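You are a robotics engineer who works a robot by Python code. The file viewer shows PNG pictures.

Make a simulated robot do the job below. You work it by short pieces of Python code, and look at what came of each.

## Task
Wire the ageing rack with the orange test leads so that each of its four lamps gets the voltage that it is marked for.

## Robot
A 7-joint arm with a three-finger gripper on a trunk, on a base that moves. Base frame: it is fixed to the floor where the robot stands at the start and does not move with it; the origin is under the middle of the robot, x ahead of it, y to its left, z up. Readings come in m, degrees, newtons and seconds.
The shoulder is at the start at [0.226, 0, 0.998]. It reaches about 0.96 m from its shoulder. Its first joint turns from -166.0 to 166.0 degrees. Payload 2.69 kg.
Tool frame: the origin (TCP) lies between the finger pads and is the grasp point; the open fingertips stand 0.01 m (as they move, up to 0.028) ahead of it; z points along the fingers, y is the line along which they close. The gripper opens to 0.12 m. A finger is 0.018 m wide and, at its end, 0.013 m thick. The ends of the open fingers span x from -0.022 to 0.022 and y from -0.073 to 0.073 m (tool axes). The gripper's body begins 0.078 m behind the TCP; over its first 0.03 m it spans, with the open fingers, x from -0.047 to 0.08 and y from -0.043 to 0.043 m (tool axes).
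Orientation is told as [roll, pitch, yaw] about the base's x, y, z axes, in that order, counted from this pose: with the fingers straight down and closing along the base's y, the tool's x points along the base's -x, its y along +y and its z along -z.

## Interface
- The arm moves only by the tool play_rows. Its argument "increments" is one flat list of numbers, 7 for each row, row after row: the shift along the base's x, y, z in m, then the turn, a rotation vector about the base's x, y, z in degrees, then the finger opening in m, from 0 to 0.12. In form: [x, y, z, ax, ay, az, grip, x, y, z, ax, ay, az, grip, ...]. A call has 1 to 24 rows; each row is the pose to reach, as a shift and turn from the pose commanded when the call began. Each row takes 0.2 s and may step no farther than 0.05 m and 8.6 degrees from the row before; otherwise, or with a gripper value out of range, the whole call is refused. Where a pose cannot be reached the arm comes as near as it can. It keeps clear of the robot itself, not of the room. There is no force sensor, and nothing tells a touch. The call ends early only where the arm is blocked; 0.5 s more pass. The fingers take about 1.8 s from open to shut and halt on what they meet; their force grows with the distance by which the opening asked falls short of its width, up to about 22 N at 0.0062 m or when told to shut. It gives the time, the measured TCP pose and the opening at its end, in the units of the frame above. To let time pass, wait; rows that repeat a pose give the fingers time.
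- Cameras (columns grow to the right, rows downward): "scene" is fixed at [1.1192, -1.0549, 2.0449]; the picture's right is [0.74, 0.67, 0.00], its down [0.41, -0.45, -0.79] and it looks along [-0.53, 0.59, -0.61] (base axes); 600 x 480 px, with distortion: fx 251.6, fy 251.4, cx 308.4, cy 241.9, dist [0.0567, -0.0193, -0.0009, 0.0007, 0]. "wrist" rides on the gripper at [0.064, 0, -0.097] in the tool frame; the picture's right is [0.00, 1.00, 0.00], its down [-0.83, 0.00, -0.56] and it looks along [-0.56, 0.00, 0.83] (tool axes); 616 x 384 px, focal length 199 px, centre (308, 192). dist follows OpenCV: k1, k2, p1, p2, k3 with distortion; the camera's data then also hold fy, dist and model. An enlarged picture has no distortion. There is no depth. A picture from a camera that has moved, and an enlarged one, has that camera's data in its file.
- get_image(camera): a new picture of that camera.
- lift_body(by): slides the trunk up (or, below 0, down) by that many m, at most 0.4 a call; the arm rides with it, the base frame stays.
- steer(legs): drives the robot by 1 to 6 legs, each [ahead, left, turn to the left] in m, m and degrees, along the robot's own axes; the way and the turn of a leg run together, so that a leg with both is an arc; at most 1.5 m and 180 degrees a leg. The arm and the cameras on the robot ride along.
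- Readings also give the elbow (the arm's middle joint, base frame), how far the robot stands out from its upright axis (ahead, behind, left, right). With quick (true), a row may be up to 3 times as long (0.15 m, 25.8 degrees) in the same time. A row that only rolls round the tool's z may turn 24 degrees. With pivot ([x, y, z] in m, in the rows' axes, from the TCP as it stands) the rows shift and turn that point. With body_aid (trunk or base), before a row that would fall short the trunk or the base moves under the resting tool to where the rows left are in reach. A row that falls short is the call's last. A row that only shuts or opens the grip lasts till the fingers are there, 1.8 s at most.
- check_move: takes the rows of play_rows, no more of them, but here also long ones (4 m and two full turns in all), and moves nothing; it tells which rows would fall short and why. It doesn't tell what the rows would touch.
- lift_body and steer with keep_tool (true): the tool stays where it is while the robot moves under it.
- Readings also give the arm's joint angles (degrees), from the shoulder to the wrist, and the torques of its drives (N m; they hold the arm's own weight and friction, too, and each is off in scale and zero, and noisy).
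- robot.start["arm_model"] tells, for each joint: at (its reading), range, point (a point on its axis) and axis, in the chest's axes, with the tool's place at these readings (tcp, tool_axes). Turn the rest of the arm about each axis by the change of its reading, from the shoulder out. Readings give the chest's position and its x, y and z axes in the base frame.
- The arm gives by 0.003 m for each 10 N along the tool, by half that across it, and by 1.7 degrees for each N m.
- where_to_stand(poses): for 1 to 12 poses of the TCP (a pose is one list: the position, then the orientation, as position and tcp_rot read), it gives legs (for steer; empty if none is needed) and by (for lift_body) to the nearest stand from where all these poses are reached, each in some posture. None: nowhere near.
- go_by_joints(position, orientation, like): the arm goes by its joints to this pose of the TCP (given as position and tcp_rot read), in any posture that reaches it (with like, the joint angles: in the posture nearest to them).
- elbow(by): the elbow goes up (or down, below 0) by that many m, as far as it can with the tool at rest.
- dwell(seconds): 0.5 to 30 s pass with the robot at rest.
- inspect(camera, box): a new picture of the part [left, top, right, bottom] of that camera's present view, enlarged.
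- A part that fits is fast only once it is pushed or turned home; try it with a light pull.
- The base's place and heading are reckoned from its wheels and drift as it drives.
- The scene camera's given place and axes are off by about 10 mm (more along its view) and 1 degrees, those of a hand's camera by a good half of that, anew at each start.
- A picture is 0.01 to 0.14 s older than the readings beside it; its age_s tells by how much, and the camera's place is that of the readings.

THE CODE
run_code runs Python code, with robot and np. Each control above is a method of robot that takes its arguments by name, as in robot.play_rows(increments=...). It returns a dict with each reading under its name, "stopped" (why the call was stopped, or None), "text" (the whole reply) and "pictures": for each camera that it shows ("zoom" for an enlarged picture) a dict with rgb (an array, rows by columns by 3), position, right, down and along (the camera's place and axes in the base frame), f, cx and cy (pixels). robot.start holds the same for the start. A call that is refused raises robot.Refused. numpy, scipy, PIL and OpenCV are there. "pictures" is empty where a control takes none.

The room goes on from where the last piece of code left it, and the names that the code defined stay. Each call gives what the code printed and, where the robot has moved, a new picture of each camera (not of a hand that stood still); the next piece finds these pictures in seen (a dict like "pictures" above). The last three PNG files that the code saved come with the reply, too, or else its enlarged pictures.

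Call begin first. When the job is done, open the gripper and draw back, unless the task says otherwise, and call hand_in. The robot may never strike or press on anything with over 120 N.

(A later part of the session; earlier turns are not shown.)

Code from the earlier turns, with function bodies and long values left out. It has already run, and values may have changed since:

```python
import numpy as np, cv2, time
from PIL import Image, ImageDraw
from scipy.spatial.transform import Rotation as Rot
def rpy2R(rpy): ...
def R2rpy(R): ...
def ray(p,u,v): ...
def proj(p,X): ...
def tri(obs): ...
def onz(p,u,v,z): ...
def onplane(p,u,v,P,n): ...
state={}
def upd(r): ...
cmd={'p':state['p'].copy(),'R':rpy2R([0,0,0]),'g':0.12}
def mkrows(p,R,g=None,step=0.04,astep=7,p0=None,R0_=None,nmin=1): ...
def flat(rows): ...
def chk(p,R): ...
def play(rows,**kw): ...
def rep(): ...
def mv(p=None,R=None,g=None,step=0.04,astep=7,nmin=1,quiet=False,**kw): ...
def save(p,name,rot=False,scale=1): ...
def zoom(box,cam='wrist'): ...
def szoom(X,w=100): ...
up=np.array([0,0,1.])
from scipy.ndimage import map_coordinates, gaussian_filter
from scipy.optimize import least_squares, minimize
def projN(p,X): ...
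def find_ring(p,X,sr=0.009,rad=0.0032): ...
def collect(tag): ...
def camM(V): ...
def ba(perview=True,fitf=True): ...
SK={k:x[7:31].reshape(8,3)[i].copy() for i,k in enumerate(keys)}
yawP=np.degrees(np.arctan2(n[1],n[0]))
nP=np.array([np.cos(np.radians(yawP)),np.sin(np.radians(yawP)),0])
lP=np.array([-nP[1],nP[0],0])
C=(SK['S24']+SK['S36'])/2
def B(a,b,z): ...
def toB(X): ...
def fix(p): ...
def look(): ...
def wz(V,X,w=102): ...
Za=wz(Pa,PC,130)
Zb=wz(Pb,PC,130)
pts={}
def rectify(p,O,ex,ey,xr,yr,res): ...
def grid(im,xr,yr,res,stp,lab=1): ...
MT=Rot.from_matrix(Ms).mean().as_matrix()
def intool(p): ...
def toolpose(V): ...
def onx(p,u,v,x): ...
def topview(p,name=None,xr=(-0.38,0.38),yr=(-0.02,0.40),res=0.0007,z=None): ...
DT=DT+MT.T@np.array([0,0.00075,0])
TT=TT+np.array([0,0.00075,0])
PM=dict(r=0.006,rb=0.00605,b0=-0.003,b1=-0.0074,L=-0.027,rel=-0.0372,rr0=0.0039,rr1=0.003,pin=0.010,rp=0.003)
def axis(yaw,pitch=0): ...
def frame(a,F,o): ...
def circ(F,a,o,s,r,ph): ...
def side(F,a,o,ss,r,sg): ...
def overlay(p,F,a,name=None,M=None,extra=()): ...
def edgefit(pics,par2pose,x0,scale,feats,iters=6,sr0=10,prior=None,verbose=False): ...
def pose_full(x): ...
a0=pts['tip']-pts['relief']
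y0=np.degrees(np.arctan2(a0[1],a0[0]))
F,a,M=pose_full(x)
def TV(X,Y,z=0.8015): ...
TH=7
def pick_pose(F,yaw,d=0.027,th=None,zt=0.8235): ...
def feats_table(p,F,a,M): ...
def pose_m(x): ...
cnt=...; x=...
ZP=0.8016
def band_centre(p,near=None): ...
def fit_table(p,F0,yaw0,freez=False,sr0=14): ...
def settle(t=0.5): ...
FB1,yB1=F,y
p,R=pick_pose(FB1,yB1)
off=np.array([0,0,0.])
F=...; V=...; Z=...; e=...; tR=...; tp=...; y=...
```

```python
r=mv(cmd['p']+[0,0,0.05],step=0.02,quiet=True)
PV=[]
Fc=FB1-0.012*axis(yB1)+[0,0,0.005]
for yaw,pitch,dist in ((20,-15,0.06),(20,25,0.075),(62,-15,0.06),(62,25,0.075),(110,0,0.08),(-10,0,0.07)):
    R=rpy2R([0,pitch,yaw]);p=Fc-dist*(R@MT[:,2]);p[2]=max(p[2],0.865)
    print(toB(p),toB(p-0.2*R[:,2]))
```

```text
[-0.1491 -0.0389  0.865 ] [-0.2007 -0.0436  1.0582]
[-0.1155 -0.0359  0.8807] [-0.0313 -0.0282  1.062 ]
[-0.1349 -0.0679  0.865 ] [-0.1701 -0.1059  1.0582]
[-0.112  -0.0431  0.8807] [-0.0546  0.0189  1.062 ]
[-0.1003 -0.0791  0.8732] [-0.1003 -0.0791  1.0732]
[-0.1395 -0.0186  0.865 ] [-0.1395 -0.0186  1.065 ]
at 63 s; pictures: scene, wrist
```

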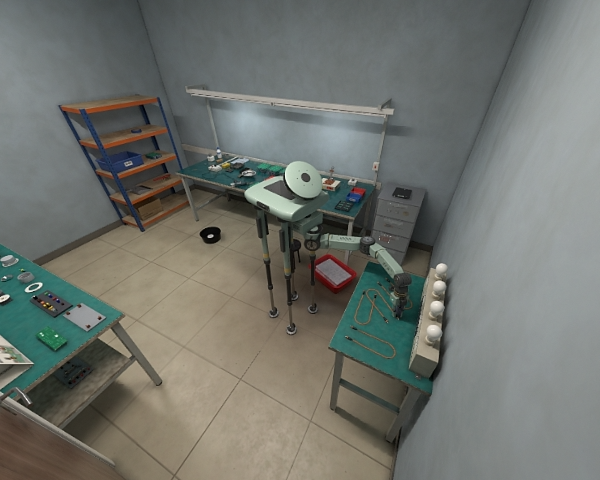

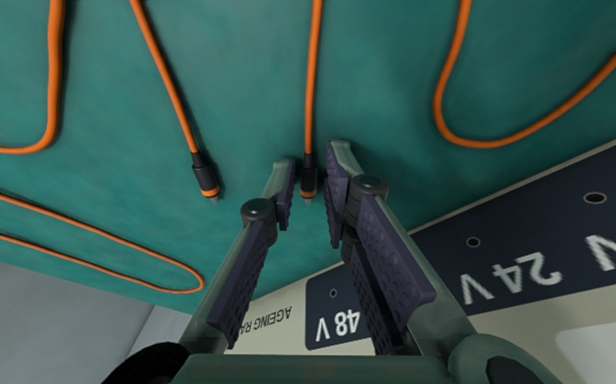

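```python
print(r['text']);print(cmd)
```

```text
t: 62.6
position: [0.8834, -0.0308, 0.8349]
tcp_rot: [0.1, -6.9, -28.3]
opening: 0.02
joint angles: [-32.4, 94.4, 85.4, 67.8, 88.7, 89.1, 172.6]
joint torques: [-0.39, 14.6, -15.35, 0.62, 0.06, -0.24, 0.08]
elbow: [0.5465, 0.1594, 1.0292]
out of reach, approached as far as the arm can: row 1 (row 1: joint 7 at its end (1 is at the shoulder); short by 0.004 m and 0.0 degrees)
joints allow a turn about the tool's z of: [0.0, -340.0]
trunk travel left (down, up): [-0.575, 0.038]
robot x, y, heading: [0.0011, 0.0009, -0.2]
stands out: [0.923, 0.306, 0.306, 0.306]
chest position: [0.1258, 0.0007, 0.9989]
chest axes: [[1.0, 0.0, 0.0003], [0.0, 1.0, 0.0], [-0.0003, 0.0, 1.0]]
{'p': array([ 0.8841, -0.0311,  0.8715]), 'R': array([[-0.8737,  0.4744,  0.1073],
       [ 0.4709,  0.8803, -0.0578],
       [-0.1219, -0.    , -0.9925]]), 'g': 0.02}
at 63 s; pictures: none, as the robot has not moved
```

```python
def resync():
    cmd['p']=state['p'].copy();cmd['R']=state['R'].copy()
class Short(Exception): pass
def play(rows,**kw):
    out=None
    base_p=cmd['p'].copy();base_R=cmd['R'].copy()
    i=0
    while i<len(rows):
        ch=rows[i:i+24];rr=[]
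        for r in ch:
            p=base_p+np.array(r[:3]);R=Rot.from_rotvec(r[3:6],degrees=True).as_matrix()@base_R
            rr.append(list(p-cmd['p'])+list(Rot.from_matrix(R@cmd['R'].T).as_rotvec(degrees=True))+[r[6]])
        out=upd(robot.play_rows(increments=flat(rr),**kw))
        cmd['p']=p;cmd['R']=R;cmd['g']=ch[-1][6]
        if out['stopped'] or 'out of reach' in out['text'] or 'short by' in out['text']:
            print('STOPPED',out['stopped']); print(out['text']); resync(); raise Short()
        i+=24
    return out
resync()
r=mv(cmd['p']+[0,0,0.002],rpy2R([0,-7,-26]),g=0.035)
r=mv(cmd['p']+[0,0,0.04],rpy2R([0,-7,-15]),step=0.02)
PV=[]
for yaw,pitch,dist in ((-10,-10,0.08),(20,-25,0.08),(62,-20,0.08),(62,15,0.08),(110,0,0.08)):
    R=rpy2R([0,pitch,yaw]);p=Fc-dist*(R@MT[:,2]);p[2]=max(p[2],0.87)
    r=mv(p,R,g=0.07,quiet=True);settle(0.7);V=look();PV.append(wz(V,Fc))
im=np.vstack([np.hstack([PV[0]['rgb'],PV[1]['rgb']]),np.hstack([PV[2]['rgb'],PV[3]['rgb']]),np.hstack([PV[4]['rgb'],PV[4]['rgb']*0])]);save(im,'pv.png');rep()
```

```text
t 63.3 p [ 0.8831 -0.0307  0.8353] rpy [  0.1  -7.  -25.6] open 0.0348 err mm [-0.3  0.1 -1.6] rot [ 0.0894 -0.0432  0.4122] 
 q [-32.5, 94.6, 85.4, 68.1, 88.8, 89.2, 169.7] tq [-0.13, 15.35, -15.27, -0.28, 0.12, -0.13, 0.11] elbow [0.5444, 0.1619, 1.0283]
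t 64.4 p [ 0.882  -0.0308  0.8767] rpy [  0.2  -7.  -15.1] open 0.0353 err mm [-1.4  0.  -0.2] rot [ 0.1917 -0.0515 -0.0756] 
 q [-31.5, 98.2, 84.1, 66.7, 87.3, 92.2, 159.3] tq [0.18, 14.53, -14.8, -0.52, 0.14, -0.12, 0.16] elbow [0.549, 0.156, 1.0585]
t 75.4 p [ 0.9131 -0.0809  0.874 ] rpy [  0.2   0.1 110.1] open 0.0701 err mm [-1.1679  0.8502  0.8148] rot [-0.1625  0.1536  0.0998] 
 q [-13.3, 98.5, 86.9, 39.7, 86.8, 98.5, 43.0] tq [-0.11, 16.73, -10.79, 0.26, 0.05, 0.08, 0.12] elbow [0.5823, 0.0481, 1.054]
at 75 s; pictures: scene, wrist, pv.png
```

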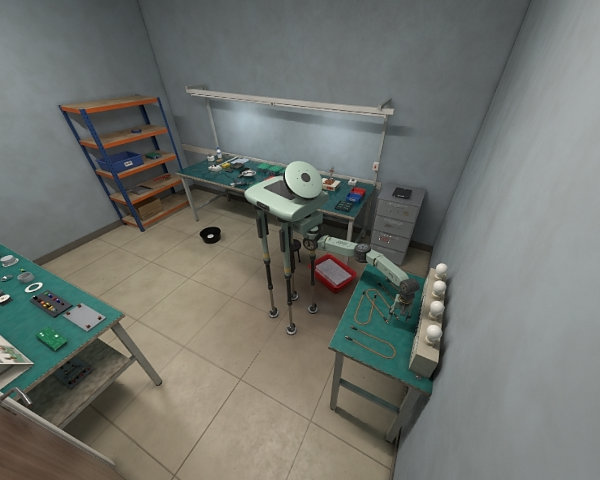

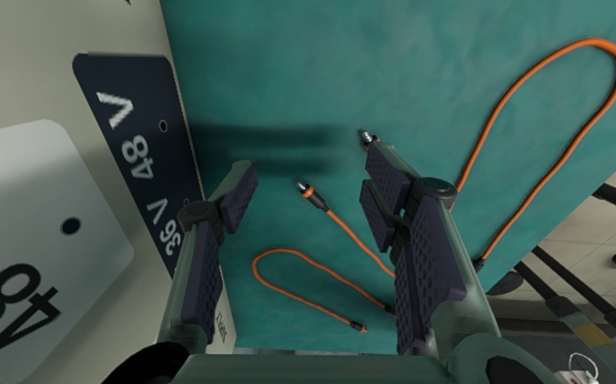

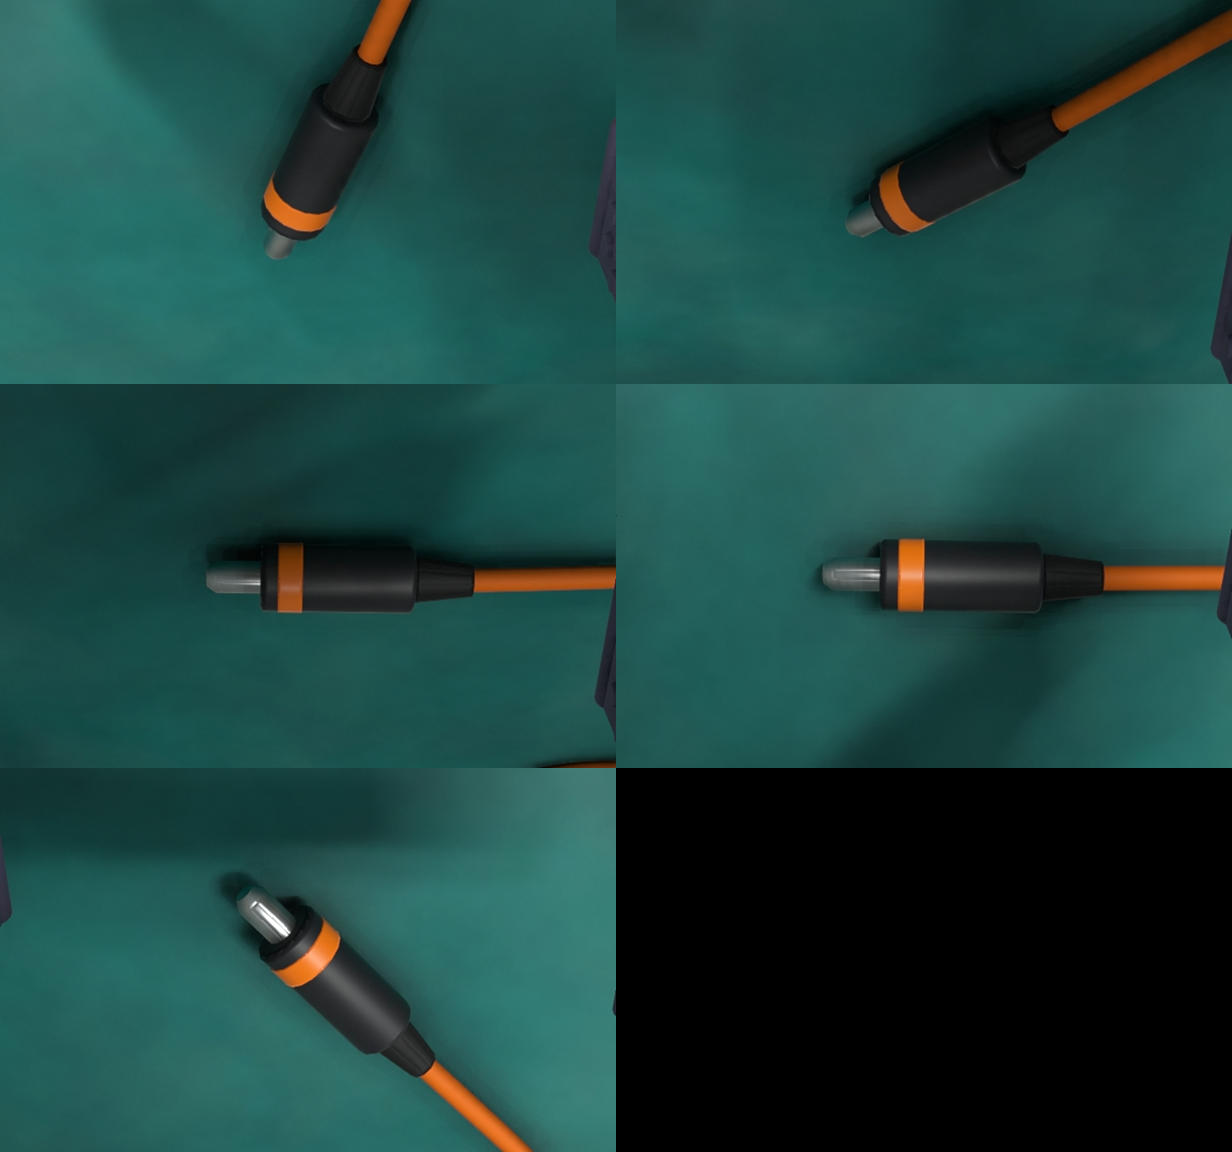

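```python
cab=[(370,62),(1062-616,119),(474,580-384),(1103-616,578-384),(427,1070-768)]
tip=[(278,249),(857-616,223),(207,578-384),(823-616,575-384),(244,893-768)]
Xc,e=tri([(p,*uv) for p,uv in zip(PV,cab)]);print(Xc,e)
Xt,e=tri([(p,*uv) for p,uv in zip(PV,tip)]);print(Xt,e,np.linalg.norm(Xt-Xc))
a0=(Xt-Xc)/np.linalg.norm(Xt-Xc);F0=Xt-0.009*a0;y0=np.degrees(np.arctan2(a0[1],a0[0]))
# per-view fits with a free position, then triangulate the model's origin
Fs=[]
for p in PV:
    x,e,cnt,o=edgefit([p],lambda x:(x[:3],axis(x[3]),PM),list(F0)+[y0],np.array([1e-3]*3+[1]),feats_table,sr0=10,iters=7);Fs.append(x);print(x,e,cnt)
X,e=tri([(p,*projN(p,x[:3])) for p,x in zip(PV,Fs)]);print(X,e)
sc=[np.linalg.norm(X-p['position'])/np.linalg.norm(x[:3]-p['position']) for p,x in zip(PV,Fs)];print(sc)
```

```text
[ 0.8739 -0.0266  0.8074] [0.0002, 0.0003, 0.0005, 0.0005, 0.0008]
[ 0.9136 -0.0472  0.8061] [0.0005, 0.0004, 0.0007, 0.0005, 0.0009] 0.04479087235498147
[  0.9106  -0.0443   0.8009 -28.7222] 0.5476328434241368 [21, 21, 8, 20, 6, 8, 20, 6, 11]
[  0.9128  -0.0409   0.8018 -28.1438] 0.9201347632227819 [21, 21, 8, 19, 6, 8, 20, 6, 11]
[  0.909   -0.0385   0.802  -28.3403] 0.3611739783184007 [21, 21, 8, 18, 6, 8, 20, 6, 11]
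[  0.9075  -0.0409   0.7992 -28.5401] 0.3942829841592497 [21, 21, 8, 20, 6, 8, 20, 6, 11]
[  0.9046  -0.0412   0.802  -28.5217] 0.3466413449428076 [20, 21, 8, 20, 3, 8, 20, 3, 10]
[ 0.9058 -0.0435  0.8066] [0.0006, 0.0004, 0.0003, 0.0004, 0.0005]
[np.float64(0.9640232127638888), np.float64(0.9588440472483519), np.float64(0.9640128315799181), np.float64(0.9596154697725792), np.float64(0.972789145367098)]
at 75 s; pictures: none, as the robot has not moved
```

```python
for k in PM: PM[k]*=0.963
PM['r']=0.00555
print(PM)
ZP=0.8066;ZT=0.801
FB1=X.copy();yB1=-28.45
def pick_pose(F,yaw,d=0.0275,th=None,c=0.0):
    th=TH if th is None else th;t=np.radians(th)
    zt=ZT+c+0.0273*np.cos(t)+0.022*np.sin(t)
    R=rpy2R([0,-th,yaw]);G=F-d*axis(yaw);zz=(zt-G[2])/np.cos(t);return G-zz*R[:,2],R
def ins_pose(k,gap=0,th=9.5):
    R=rpy2R([0,-th,yawP]);return SK[k]-gap*nP-R@np.array([-0.0273,0,0.0278]),R
r=mv(B(-0.17,0,0.92),rpy2R([0,-9,yawP]),g=0.04)
poses=[list(ins_pose(k)[0])+[0,-9.5,yawP] for k in ('S12','S48','L36','L24')]
for k in ('S12','S48','L36','L24'): print(k,chk(*ins_pose(k)))
for X_,Y_,yw in ((-75,327,90),(292,322,180),(-187,272,145)):
    p,R=pick_pose(TV(X_,Y_,ZP),yawP+yw);poses.append(list(p)+list(R2rpy(R)))
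print(robot.where_to_stand(poses=[[float(v) for v in p] for p in poses])['text'])
```

```text
{'r': 0.00555, 'rb': 0.0058261499999999996, 'b0': -0.002889, 'b1': -0.00727065, 'L': -0.026001, 'rel': np.float64(-0.03557608547200171), 'rr0': 0.0037557, 'rr1': 0.0025037999999999996, 'pin': 0.0090522, 'rp': 0.0027638100000000002, 'rc': np.float64(0.0019551285948657725)}
t 78.6 p [ 0.8257 -0.0249  0.9193] rpy [-0.3 -9.2 15. ] open 0.0399 err mm [-1.0053 -1.8202 -0.7   ] rot [-0.2349 -0.2694  0.1631] 
 q [-39.4, 100.5, 79.4, 83.8, 88.6, 96.8, 120.1] tq [-0.51, 12.88, -16.03, -1.58, 0.19, -0.1, 0.11] elbow [0.5206, 0.1985, 1.0737]
S12 every row is in reach
S48 would fall short: row 2 (row 2: the arm is stretched; short by 0.009 m and 0.0 degrees; no clear posture reaches the last pose from here; it does with the base 0.1 m ahead and 0.0 to the left; it does with the tool turned by [8.0, -29.0, 0.0] degrees about the base axes; with body_aid the robot looks for a place from which the rows are in reach)
L36 every row is in reach
L24 would fall short: row 3 (row 3: the arm is stretched; short by 0.088 m and 0.0 degrees; no clear posture reaches the last pose from here; it does with the base 0.2 m ahead and 0.0 to the left; with body_aid the robot looks for a place from which the rows are in reach)
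legs: [[0.225, -0.075, 0.0]]
by: -0.1
at 79 s; pictures: scene, wrist
```

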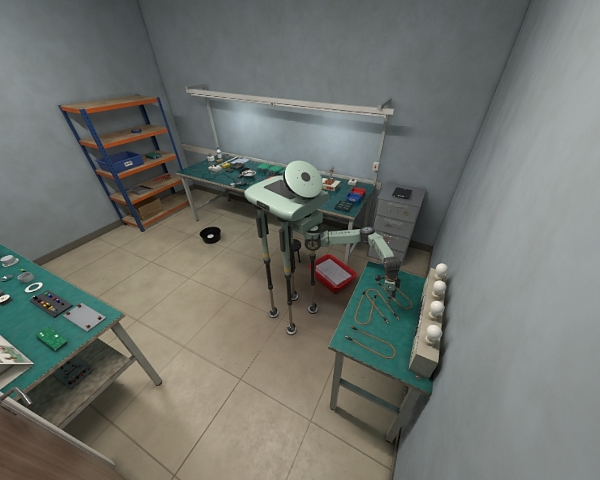

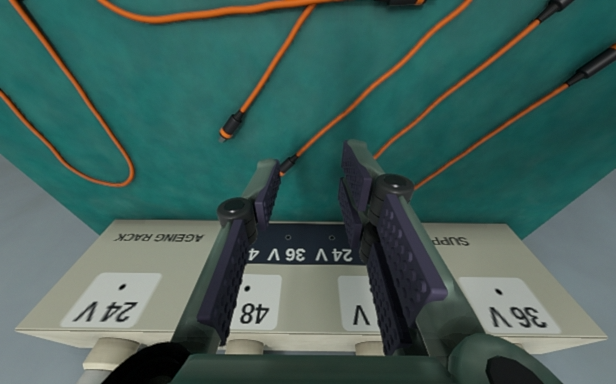

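```python
r=mv(B(-0.19,0,0.95),rpy2R([0,-15,yawP]),g=0.10)
r=upd(robot.steer(legs=[[0.16,-0.10,0]],keep_tool=True));print(r['text']);resync()
```

```text
t 79.6 p [ 0.806  -0.0275  0.9486] rpy [ -0.2 -15.1  14.8] open 0.1003 err mm [-1.3678  0.6851 -1.4   ] rot [-0.1612 -0.146  -0.0414] 
 q [-43.0, 103.2, 77.0, 92.1, 89.9, 95.8, 115.3] tq [0.67, 11.96, -16.22, -1.98, 0.29, -0.03, 0.15] elbow [0.5042, 0.2143, 1.0917]
t: 84.0
position: [0.8048, -0.0281, 0.9485]
tcp_rot: [-0.2, -15.1, 15.2]
opening: 0.1
joint angles: [-71.8, 99.2, 65.9, 123.1, 82.8, 99.0, 112.1]
joint torques: [0.0, 8.95, -14.05, -3.3, 0.42, -0.04, 0.09]
elbow: [0.5213, 0.2213, 1.0741]
trunk travel left (down, up): [-0.578, 0.035]
robot x, y, heading: [0.1609, -0.1018, 0.5]
stands out: [0.675, 0.306, 0.391, 0.306]
chest position: [0.2858, -0.1034, 1.0021]
chest axes: [[1.0, 0.0066, 0.0], [-0.0066, 1.0, 0.0004], [0.0, -0.0004, 1.0]]
at 84 s; pictures: scene, wrist
```

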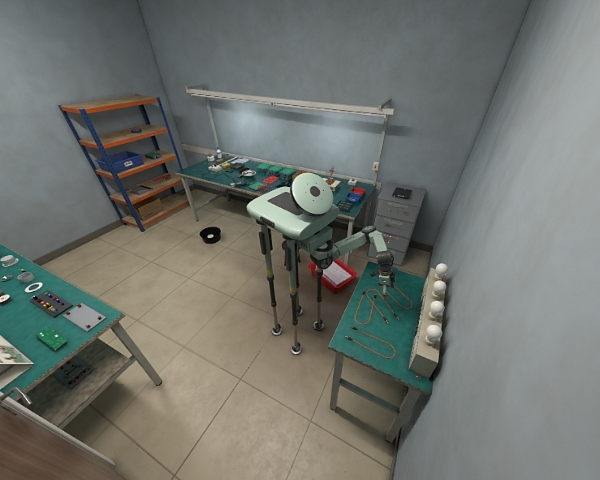

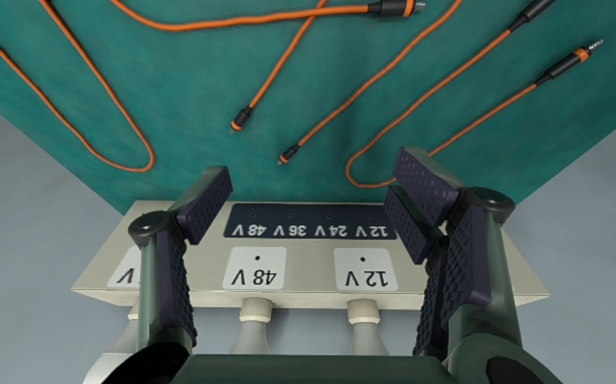

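```python
SKB={k:toB(v) for k,v in SK.items()}
for k in SKB: SKB[k][0]=0
def rings(V,ks=None,sr=0.006,smin=5.0):
    out={}
    for k in (ks or SK):
        c=proj(V,SK[k])
        if not(10<c[0]<606 and 10<c[1]<345): continue
        z=wz(V,SK[k]);uv,rad,s,cc=find_ring(z,SK[k],sr=sr)
        if s>smin and 2.85<rad<3.4: out[k]=(z,uv,cc)
    return out
def reloc(obs):
    global yawP,nP,lP,C
    def res(x):
        y=np.radians(yawP+x[3]);l=np.array([-np.sin(y),np.cos(y),0]);o=[]
        for ob in obs:
            for k,(z,uv,cc) in ob.items():
                X=np.array([C[0],C[1],0])+x[:3]*1e-3+SKB[k][1]*l+SKB[k][2]*up;o+=list(projN(z,X)-uv)
        return np.array(o)
    o=least_squares(res,np.zeros(4),loss='soft_l1',f_scale=2);x=o.x;print('shift',x,'rms px',np.sqrt(np.mean(o.fun**2)),len(o.fun)//2)
    yawP+=x[3];nP=axis(yawP);lP=axis(yawP+90);C=C+x[:3]*1e-3
    for k in SK: SKB[k][2]+=x[2]*1e-3;SK[k]=B(*SKB[k])
FB1b=toB(FB1)
obs=[]
for p,o_ in ((B(-0.17,0,0.93),[0,-15,yawP]),(B(-0.13,-0.10,0.92),[0,-10,yawP+20]),(B(-0.13,0.10,0.92),[0,-10,yawP-20]),(B(-0.10,0.0,0.89),[0,-9,yawP])):
    mv(p,rpy2R(o_),g=0.12,quiet=True);settle(0.7);V=look();obs.append(rings(V,sr=0.012));print({k:np.round((v[2]-SK[k])*1000,1) for k,v in obs[-1].items()})
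y_old=yawP;reloc(obs);FB1=B(*FB1b);yB1+=yawP-y_old
mv(B(-0.13,0.0,0.94),rpy2R([0,-50,yawP]),quiet=True);settle(0.7);V=look();E1=wz(V,B(0,0,0.95))
mv(B(-0.12,0.0,1.0),rpy2R([0,-15,yawP]),quiet=True);settle(0.7);V=look();E2=wz(V,B(0,0,0.95))
ims=[]
for E in (E1,E2):
    ims.append(np.array(grid(rectify(E,B(0,0,0),-lP,-up,(-0.02,0.02),(-0.965,-0.935),0.00007),(-0.02,0.02),(-0.965,-0.935),0.00007,0.002)));print(toB(E['position']))
save(np.hstack(ims),'e.png')
```

```text
{'S12': array([-0.6,  2.4,  1.6]), 'S24': array([-0.7,  2.6,  1.8]), 'S36': array([-0.8,  2.9,  2.1]), 'S48': array([-0.9,  3.4,  2.4]), 'L12': array([-0.7,  2.5,  1.4]), 'L48': array([-0.9,  3.3,  1.8])}
{'S12': array([-0.8,  3.2,  0.4]), 'S24': array([-0.8,  2.9,  0.5]), 'S36': array([-0.8,  2.9,  0.6]), 'S48': array([-0.8,  3. ,  0.7]), 'L12': array([-0.8,  3.1,  0.4]), 'L48': array([-0.8,  2.9,  0.5])}
{'S12': array([-0.3,  1.2,  1.7]), 'S24': array([-0.4,  1.6,  2. ]), 'S36': array([-0.5,  1.9,  2.2]), 'S48': array([-0.6,  2.4,  2.4]), 'L12': array([-0.4,  1.4,  1.5]), 'L48': array([-0.6,  2.2,  1.9])}
{'S12': array([-0.7,  2.5,  0.5]), 'S24': array([-0.6,  2.4,  0.7]), 'S36': array([-0.7,  2.6,  0.9]), 'S48': array([-0.8,  2.9,  1.1]), 'L12': array([-0.7,  2.5,  0.5]), 'L48': array([-0.7,  2.7,  0.7]), 'L24': array([-1. ,  3.9,  0.9]), 'L36': array([-0.8,  3.1,  0.3])}
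shift [-0.3211  2.6159  0.6912  0.1817] rms px 2.9329914211229617 26
[-0.2399 -0.0013  0.9528]
[-0.2013 -0.002   1.0713]
at 96 s; pictures: scene, wrist, e.png
```

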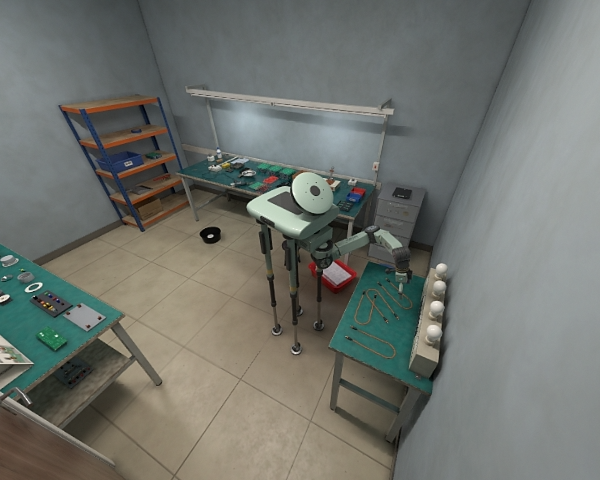

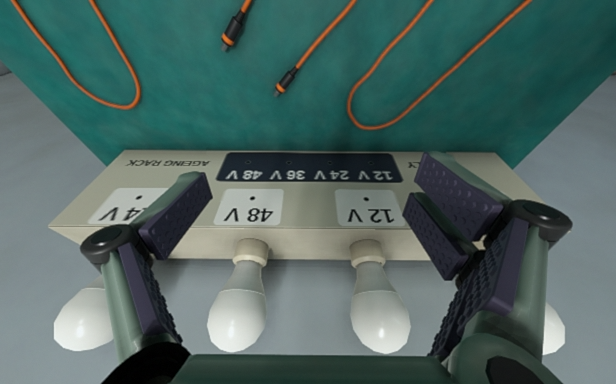

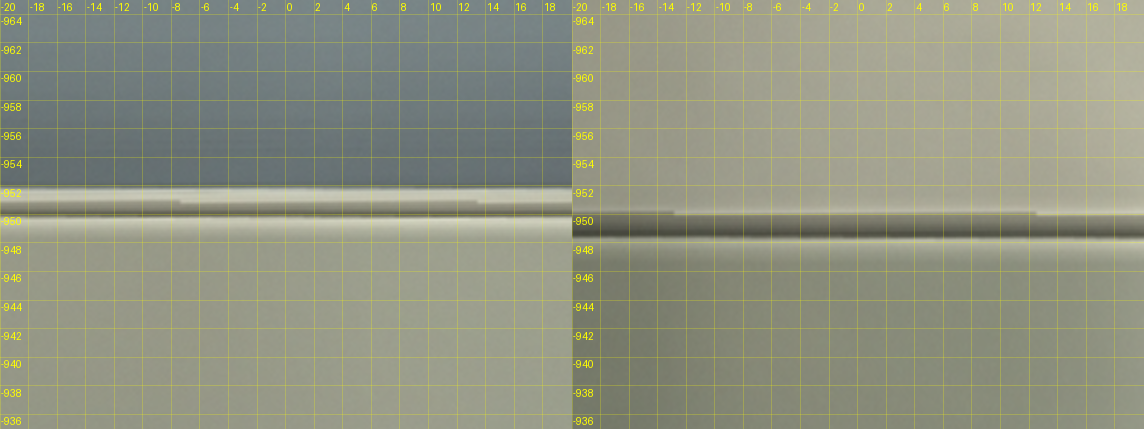

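```python
ZP=0.807;ZT=0.8015
def plug_obs(F0,y0,name=None,sr0=14):
    V=look();Z=wz(V,F0-0.014*axis(y0));F,y,e=fit_table(Z,F0,y0,sr0=sr0)
    F,y,e=fit_table(Z,F,y,sr0=5)
    Ff,yf,ef=fit_table(Z,F,y,True)
    tp,tR=toolpose(V)
    if name: overlay(Z,F,axis(y),name)
    print('  plug',toB(F),'yaw %.1f e %.2f'%(y,e),'| free z %.4f'%Ff[2],'| in tool',np.round(tR.T@(Ff-tp)*1000,1),'| tool z cam %.4f read %.4f cmd %.4f'%(tp[2],state['p'][2],cmd['p'][2]),'tq',state['r']['joint torques'][1:4])
    return F,y,V,Z
def hover(F,y,dy=0,h=0.05,name='o1.png'):
    p,R=pick_pose(F,y+dy);mv(p+[0,0,h],R,g=0.03,quiet=True);settle(0.6)
    F,y,V,Z=plug_obs(F,y,name,sr0=20);return F,y
def descend(F,y,dy=0,d=0.0275,name='o2.png',g=0.02):
    off=np.zeros(3)
    for h in (0.016,0.007,0.002):
        p,R=pick_pose(F,y+dy,d=d);mv(p+off+[0,0,h],R,g=g,step=0.012,quiet=True);settle(0.5)
        F,y,V,Z=plug_obs(F,y,name)
        p,R=pick_pose(F,y+dy,d=d);tp,tR=toolpose(V)
        off=0.3*off+0.7*(cmd['p']-tp);off[2]=0
    return F,y,off
FB1[2]=ZP
mv(B(-0.14,0,0.92),rpy2R([0,-7,-10]),g=0.03,quiet=True)
FB1,yB1=hover(FB1,yB1,dy=2);rep()
```

```text
plug [-0.0981 -0.0389  0.807 ] yaw -28.2 e 0.48 | free z 0.8063 | in tool [-20.4   0.3  78.1] | tool z cam 0.8813 read 0.8817 cmd 0.8813 tq [11.05, -16.56, -0.61]
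t 98.5 p [ 0.8795 -0.0285  0.8817] rpy [ -0.2  -7.1 -26.2] open 0.0301 err mm [ 1.1889 -0.8775  0.4224] rot [-0.2222 -0.002   0.0437] 
 q [-63.4, 94.3, 76.6, 106.0, 83.9, 94.8, 163.0] tq [-0.06, 11.05, -16.56, -0.61, 0.14, -0.14, 0.08] elbow [0.5742, 0.2035, 1.0341]
at 99 s; pictures: scene, wrist, o1.png
```

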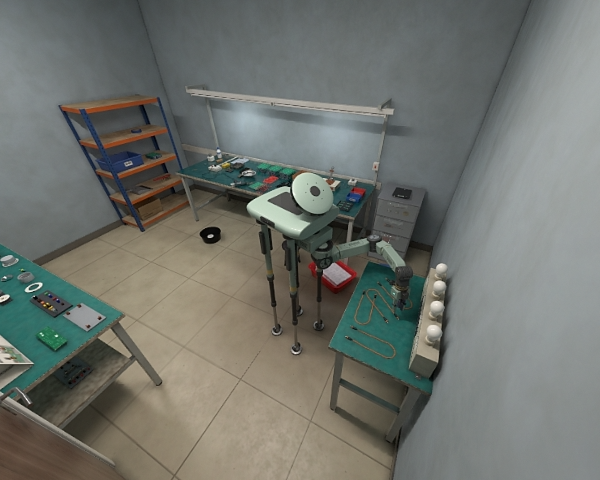

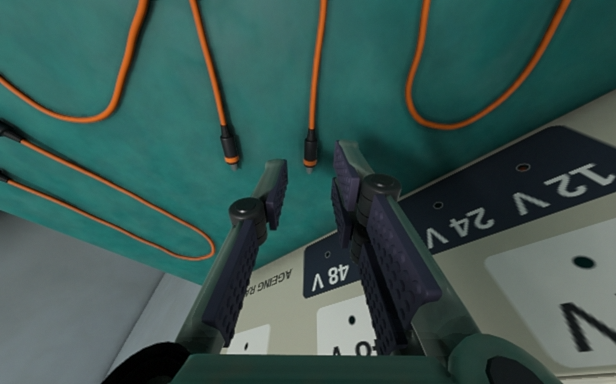

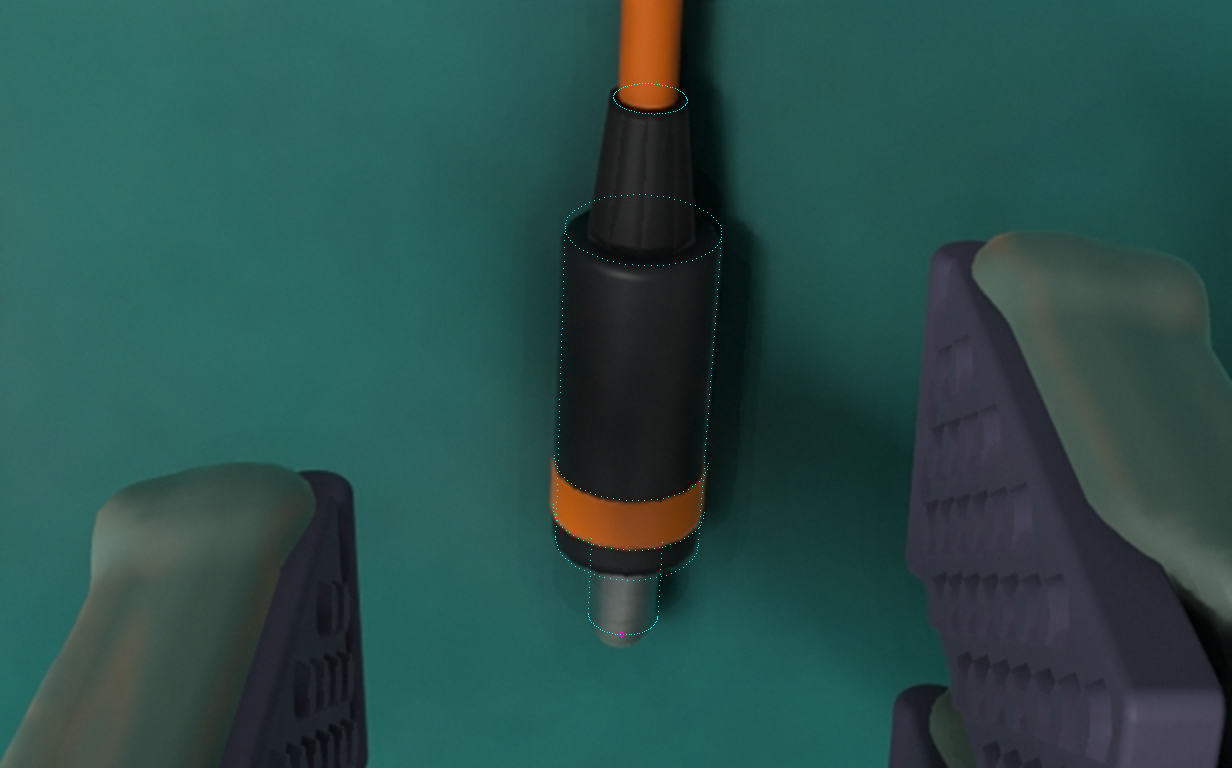

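```python
FB1,yB1,off=descend(FB1,yB1)
p,R=pick_pose(FB1,yB1)
for h in (-0.001,-0.0025):
    mv(p+off+[0,0,h],R,g=0.016,quiet=True);settle(0.5);F,y,V,Z=plug_obs(FB1,yB1,'o1.png')
mv(g=0.0,quiet=True);settle(0.8);rep()
F,y,V,Z=plug_obs(FB1,yB1,'o2.png')
```

```text
plug [-0.0993 -0.0397  0.807 ] yaw -28.3 e 1.02 | free z 0.8060 | in tool [-25.6   0.6  44.6] | tool z cam 0.8471 read 0.8477 cmd 0.8473 tq [11.01, -16.55, -0.02]
  plug [-0.099  -0.0401  0.807 ] yaw -28.0 e 1.13 | free z 0.8065 | in tool [-26.4  -1.   35.2] | tool z cam 0.8382 read 0.8375 cmd 0.8383 tq [11.04, -16.45, 0.03]
  plug [-0.0985 -0.0403  0.807 ] yaw -28.0 e 1.13 | free z 0.8065 | in tool [-27.2   0.   30.2] | tool z cam 0.8330 read 0.8324 cmd 0.8333 tq [11.17, -16.64, 0.15]
  plug [-0.1001 -0.0388  0.807 ] yaw -28.3 e 0.97 | free z 0.8051 | in tool [-27.1  -1.   27.9] | tool z cam 0.8295 read 0.8295 cmd 0.8303 tq [10.76, -16.08, 0.2]
  plug [-0.1002 -0.0388  0.807 ] yaw -28.3 e 0.88 | free z 0.8051 | in tool [-27.2  -1.   27.8] | tool z cam 0.8293 read 0.8294 cmd 0.8288 tq [10.14, -14.03, 0.19]
t 105.8 p [ 0.8793 -0.0249  0.8302] rpy [  0.2  -7.2 -28.1] open 0.0115 err mm [0.9841 1.4233 1.4224] rot [ 0.0812 -0.2698 -0.1213] 
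 q [-64.3, 90.6, 81.4, 107.9, 88.8, 91.2, 164.8] tq [0.73, 9.65, -14.43, 1.15, -0.33, -0.07, 0.08] elbow [0.5696, 0.2051, 1.0096]
  plug [-0.0975 -0.0398  0.807 ] yaw -28.1 e 0.50 | free z 0.8070 | in tool [-27.6  -0.   27.6] | tool z cam 0.8310 read 0.8302 cmd 0.8288 tq [9.65, -14.43, 1.15]
at 106 s; pictures: scene, wrist, o1.png, o2.png
```

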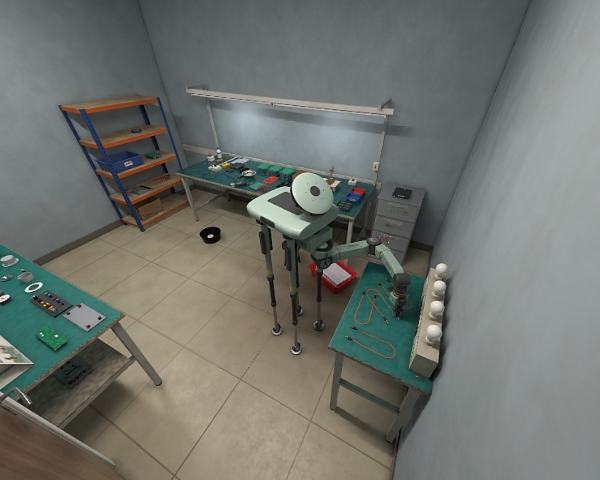

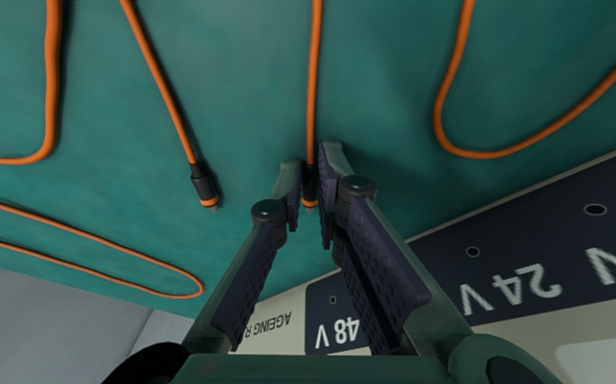

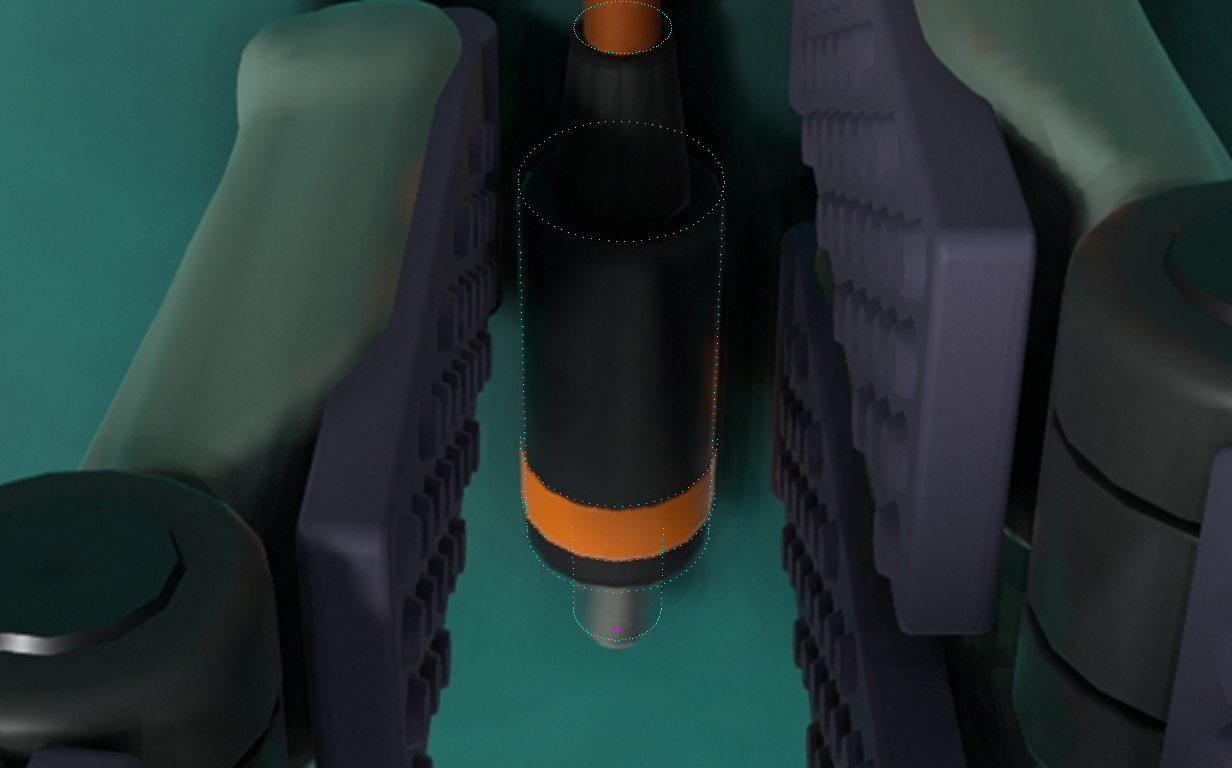

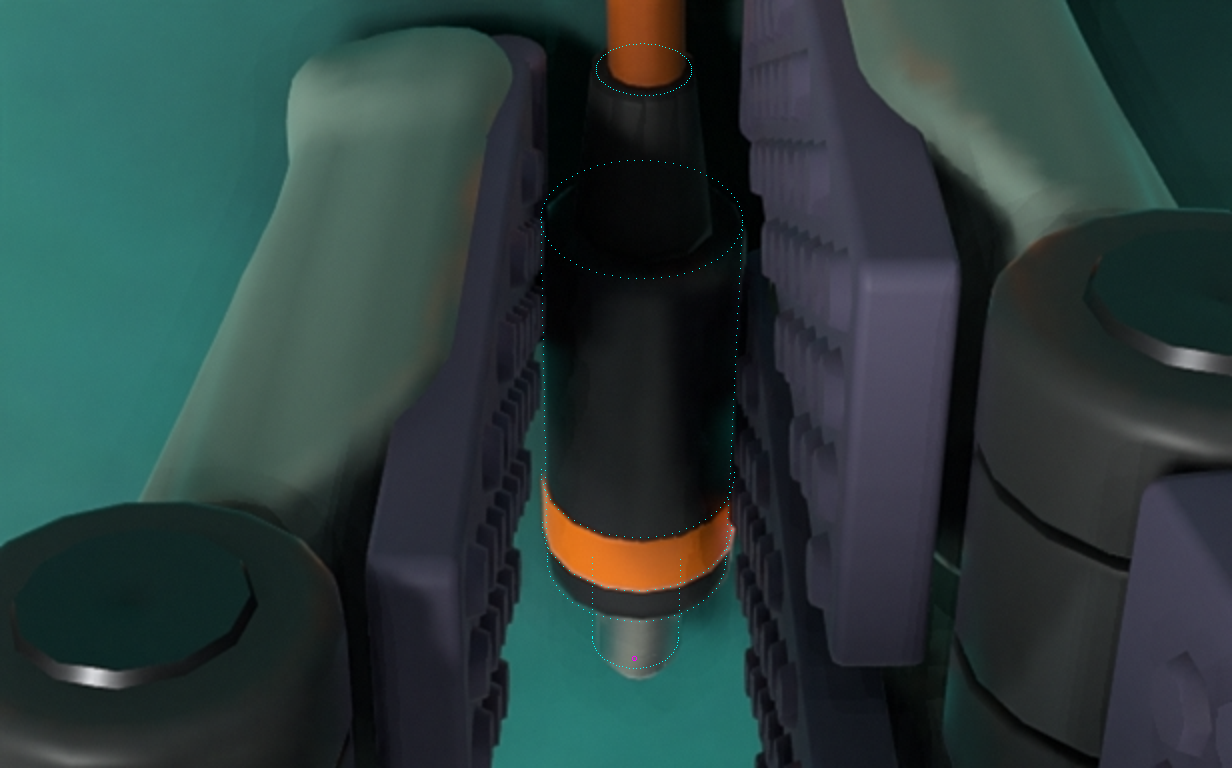

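```python
HB=[259,150,361,214]
def feats_hand(p,F,a,M):
    o=p['position'];ph=np.linspace(-1.2,1.2,25);out=[]
    out.append((circ(F,a,o,M['b0'],M['rb'],ph),circ(F,a,o,M['b0']+.001,M['rb'],ph),'o',-1))
    out.append((circ(F,a,o,M['b1'],M['rb'],ph),circ(F,a,o,M['b1']-.001,M['rb'],ph),'o',-1))
    for sg in(1,-1):
        ss=np.linspace(M['b1']+.0007,M['b0']-.0007,8);out.append((side(F,a,o,ss,M['rb'],sg),side(F,a,o,ss,M['rb']+.001,sg),'o',-1))
        ss=np.linspace(M['rel']-.0012,M['rel']-.0002,6);out.append((side(F,a,o,ss,M['rc'],sg),side(F,a,o,ss,M['rc']+.001,sg),'o',-1))
    p2=np.linspace(-1.1,1.1,15)
    out.append((circ(F,a,o,M['rel'],M['rc'],p2),circ(F,a,o,M['rel']+.001,M['rc'],p2),'o',-1))
    return out
def atool(yw,th):
    yw,th=np.radians(yw),np.radians(th);return np.array([-np.cos(th)*np.cos(yw),np.sin(yw),np.sin(th)*np.cos(yw)])
hand={'x':np.array([-0.0276,0,0.0276,0,7.])}
def inhand(name=None,pr=True,box=None):
    Zw=fix(zoom(box or HB));Z=intool(Zw)
    x0=hand['x']
    x,e,cnt,o=edgefit([Z],lambda x:(x[:3],atool(x[3],x[4]),PM),x0,np.array([1e-3]*3+[1,1]),feats_hand,sr0=14,iters=7,prior=lambda x:np.array([(x[2]-x0[2])/0.002,(x[4]-x0[4])/8]))
    hand['x']=x;hand['Z']=Z;hand['Zw']=Zw
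    if pr: print('  in hand F',np.round(x[:3]*1000,2),'yaw %.1f tilt %.1f e %.2f'%(x[3],x[4],e),'tip',np.round((x[:3]+PM['pin']*atool(x[3],x[4]))*1000,2),'open',state['open'])
    if name: overlay(Z,x[:3],atool(x[3],x[4]),name)
    return x
inhand();H0=hand['Z']
mv(cmd['p']+[0,0,0.03],step=0.008);settle(0.5)
inhand('o1.png')
```

```text
in hand F [-27.59  -0.04  27.66] yaw -0.1 tilt 7.0 e 0.37 tip [-36.58  -0.07  28.76] open 0.0115
t 107.1 p [ 0.8794 -0.0267  0.8595] rpy [ -0.1  -7.  -28.1] open 0.0115 err mm [ 1.0841 -0.3767  0.7224] rot [-0.0876  0.0466 -0.1582] 
 q [-63.9, 92.8, 78.7, 106.9, 85.7, 93.2, 164.8] tq [-0.72, 11.09, -16.8, -0.29, 0.1, -0.11, 0.06] elbow [0.5735, 0.205, 1.0262]
  in hand F [-26.25   0.04  26.27] yaw 0.3 tilt 8.6 e 0.36 tip [-35.2    0.08  27.62] open 0.0115
at 108 s; pictures: scene, wrist, o1.png
```

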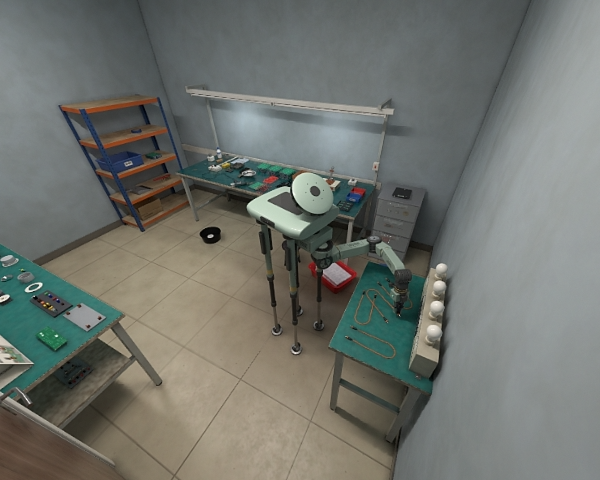

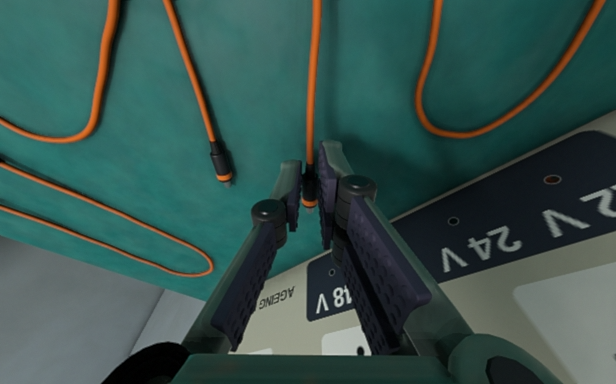

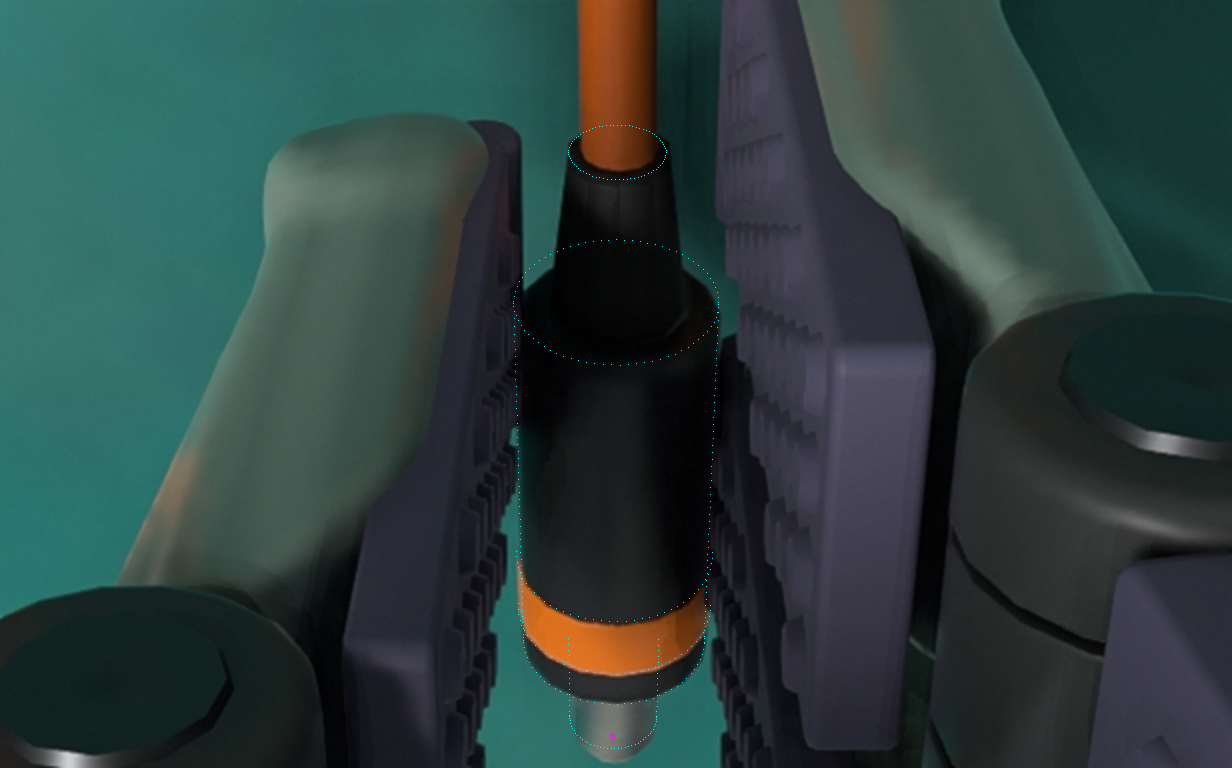

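```python
HB=[259,153,361,217]
def set_grip(F,th): # height of the plug axis in the pads, at 7 mm ahead of the middle
    a=atool(0,th);hand['zg']=(F+a*((-0.007-F[0])/a[0]))[2];hand['x']=np.array([F[0],F[1],F[2],0,th])
def inhand(name=None,pr=True,box=None,Z=None):
    if Z is None: Zw=fix(zoom(box or HB));Z=intool(Zw);hand['Zw']=Zw
    x0=hand['x']
    def pr_(x):
        a=atool(x[3],x[4]);return np.array([((x[:3]+a*((-0.007-x[0])/a[0]))[2]-hand['zg'])/0.00002])
    def pp(y):
        a=atool(y[2],y[3]);return np.array([-0.007,y[1],hand['zg']])+y[0]*a,a,PM
    a=atool(x0[3],x0[4]);s=(x0[0]+0.007)/a[0]
    y,e,cnt,o=edgefit([Z],pp,[s,x0[1]-s*a[1],x0[3],x0[4]],np.array([1e-3]*2+[1,1]),feats_hand,sr0=14,iters=7)
    F,a,_=pp(y);x=np.array(list(F)+[y[2],y[3]])
    hand['x']=x;hand['Z']=Z
    if pr: print('  in hand F',np.round(x[:3]*1000,2),'yaw %.1f tilt %.1f e %.2f'%(x[3],x[4],e),'tip',np.round((x[:3]+PM['pin']*a)*1000,2),'open',state['open'])
    if name: overlay(Z,x[:3],a,name)
    return x
set_grip(np.array([-0.0276,0,0.0277]),7.0)
inhand(Z=H0);inhand()
THI=9.5
def ins_pose(k,gap=0,th=None,dl=0,dz=0):
    # gap: from the pin's tip to the panel
    x=hand['x'];th=max(THI,x[4]) if th is None else th
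    R=rpy2R([0,-th,yawP-x[3]]);tip=x[:3]+PM['pin']*atool(x[3],x[4])
    return SK[k]-gap*nP+dl*lP+dz*up-R@tip,R
p,R=ins_pose('S24',0.03)
mv(p+[0,0,0.004],R,step=0.015,astep=4);settle(0.6)
inhand('o1.png');V=look()
```

```text
in hand F [-27.62  -0.04  27.69] yaw -0.1 tilt 7.0 e 0.38 tip [-36.6   -0.07  28.78] open 0.0115
  in hand F [-27.61  -0.01  27.68] yaw 0.1 tilt 6.9 e 0.45 tip [-36.6    0.01  28.78] open 0.0115
t 110.2 p [0.9142 0.0358 0.859 ] rpy [ 0.2 -9.5 14.6] open 0.0115 err mm [0.1833 0.1431 0.3215] rot [ 0.1908  0.0501 -0.2041] 
 q [-64.6, 95.2, 81.4, 100.3, 90.8, 91.6, 129.8] tq [-0.45, 12.03, -16.8, -0.7, 0.33, -0.16, 0.14] elbow [0.5692, 0.2051, 1.0374]
  in hand F [-27.57  -0.12  27.74] yaw -0.1 tilt 7.1 e 0.70 tip [-36.55  -0.15  28.86] open 0.0115
at 111 s; pictures: scene, wrist, o1.png
```

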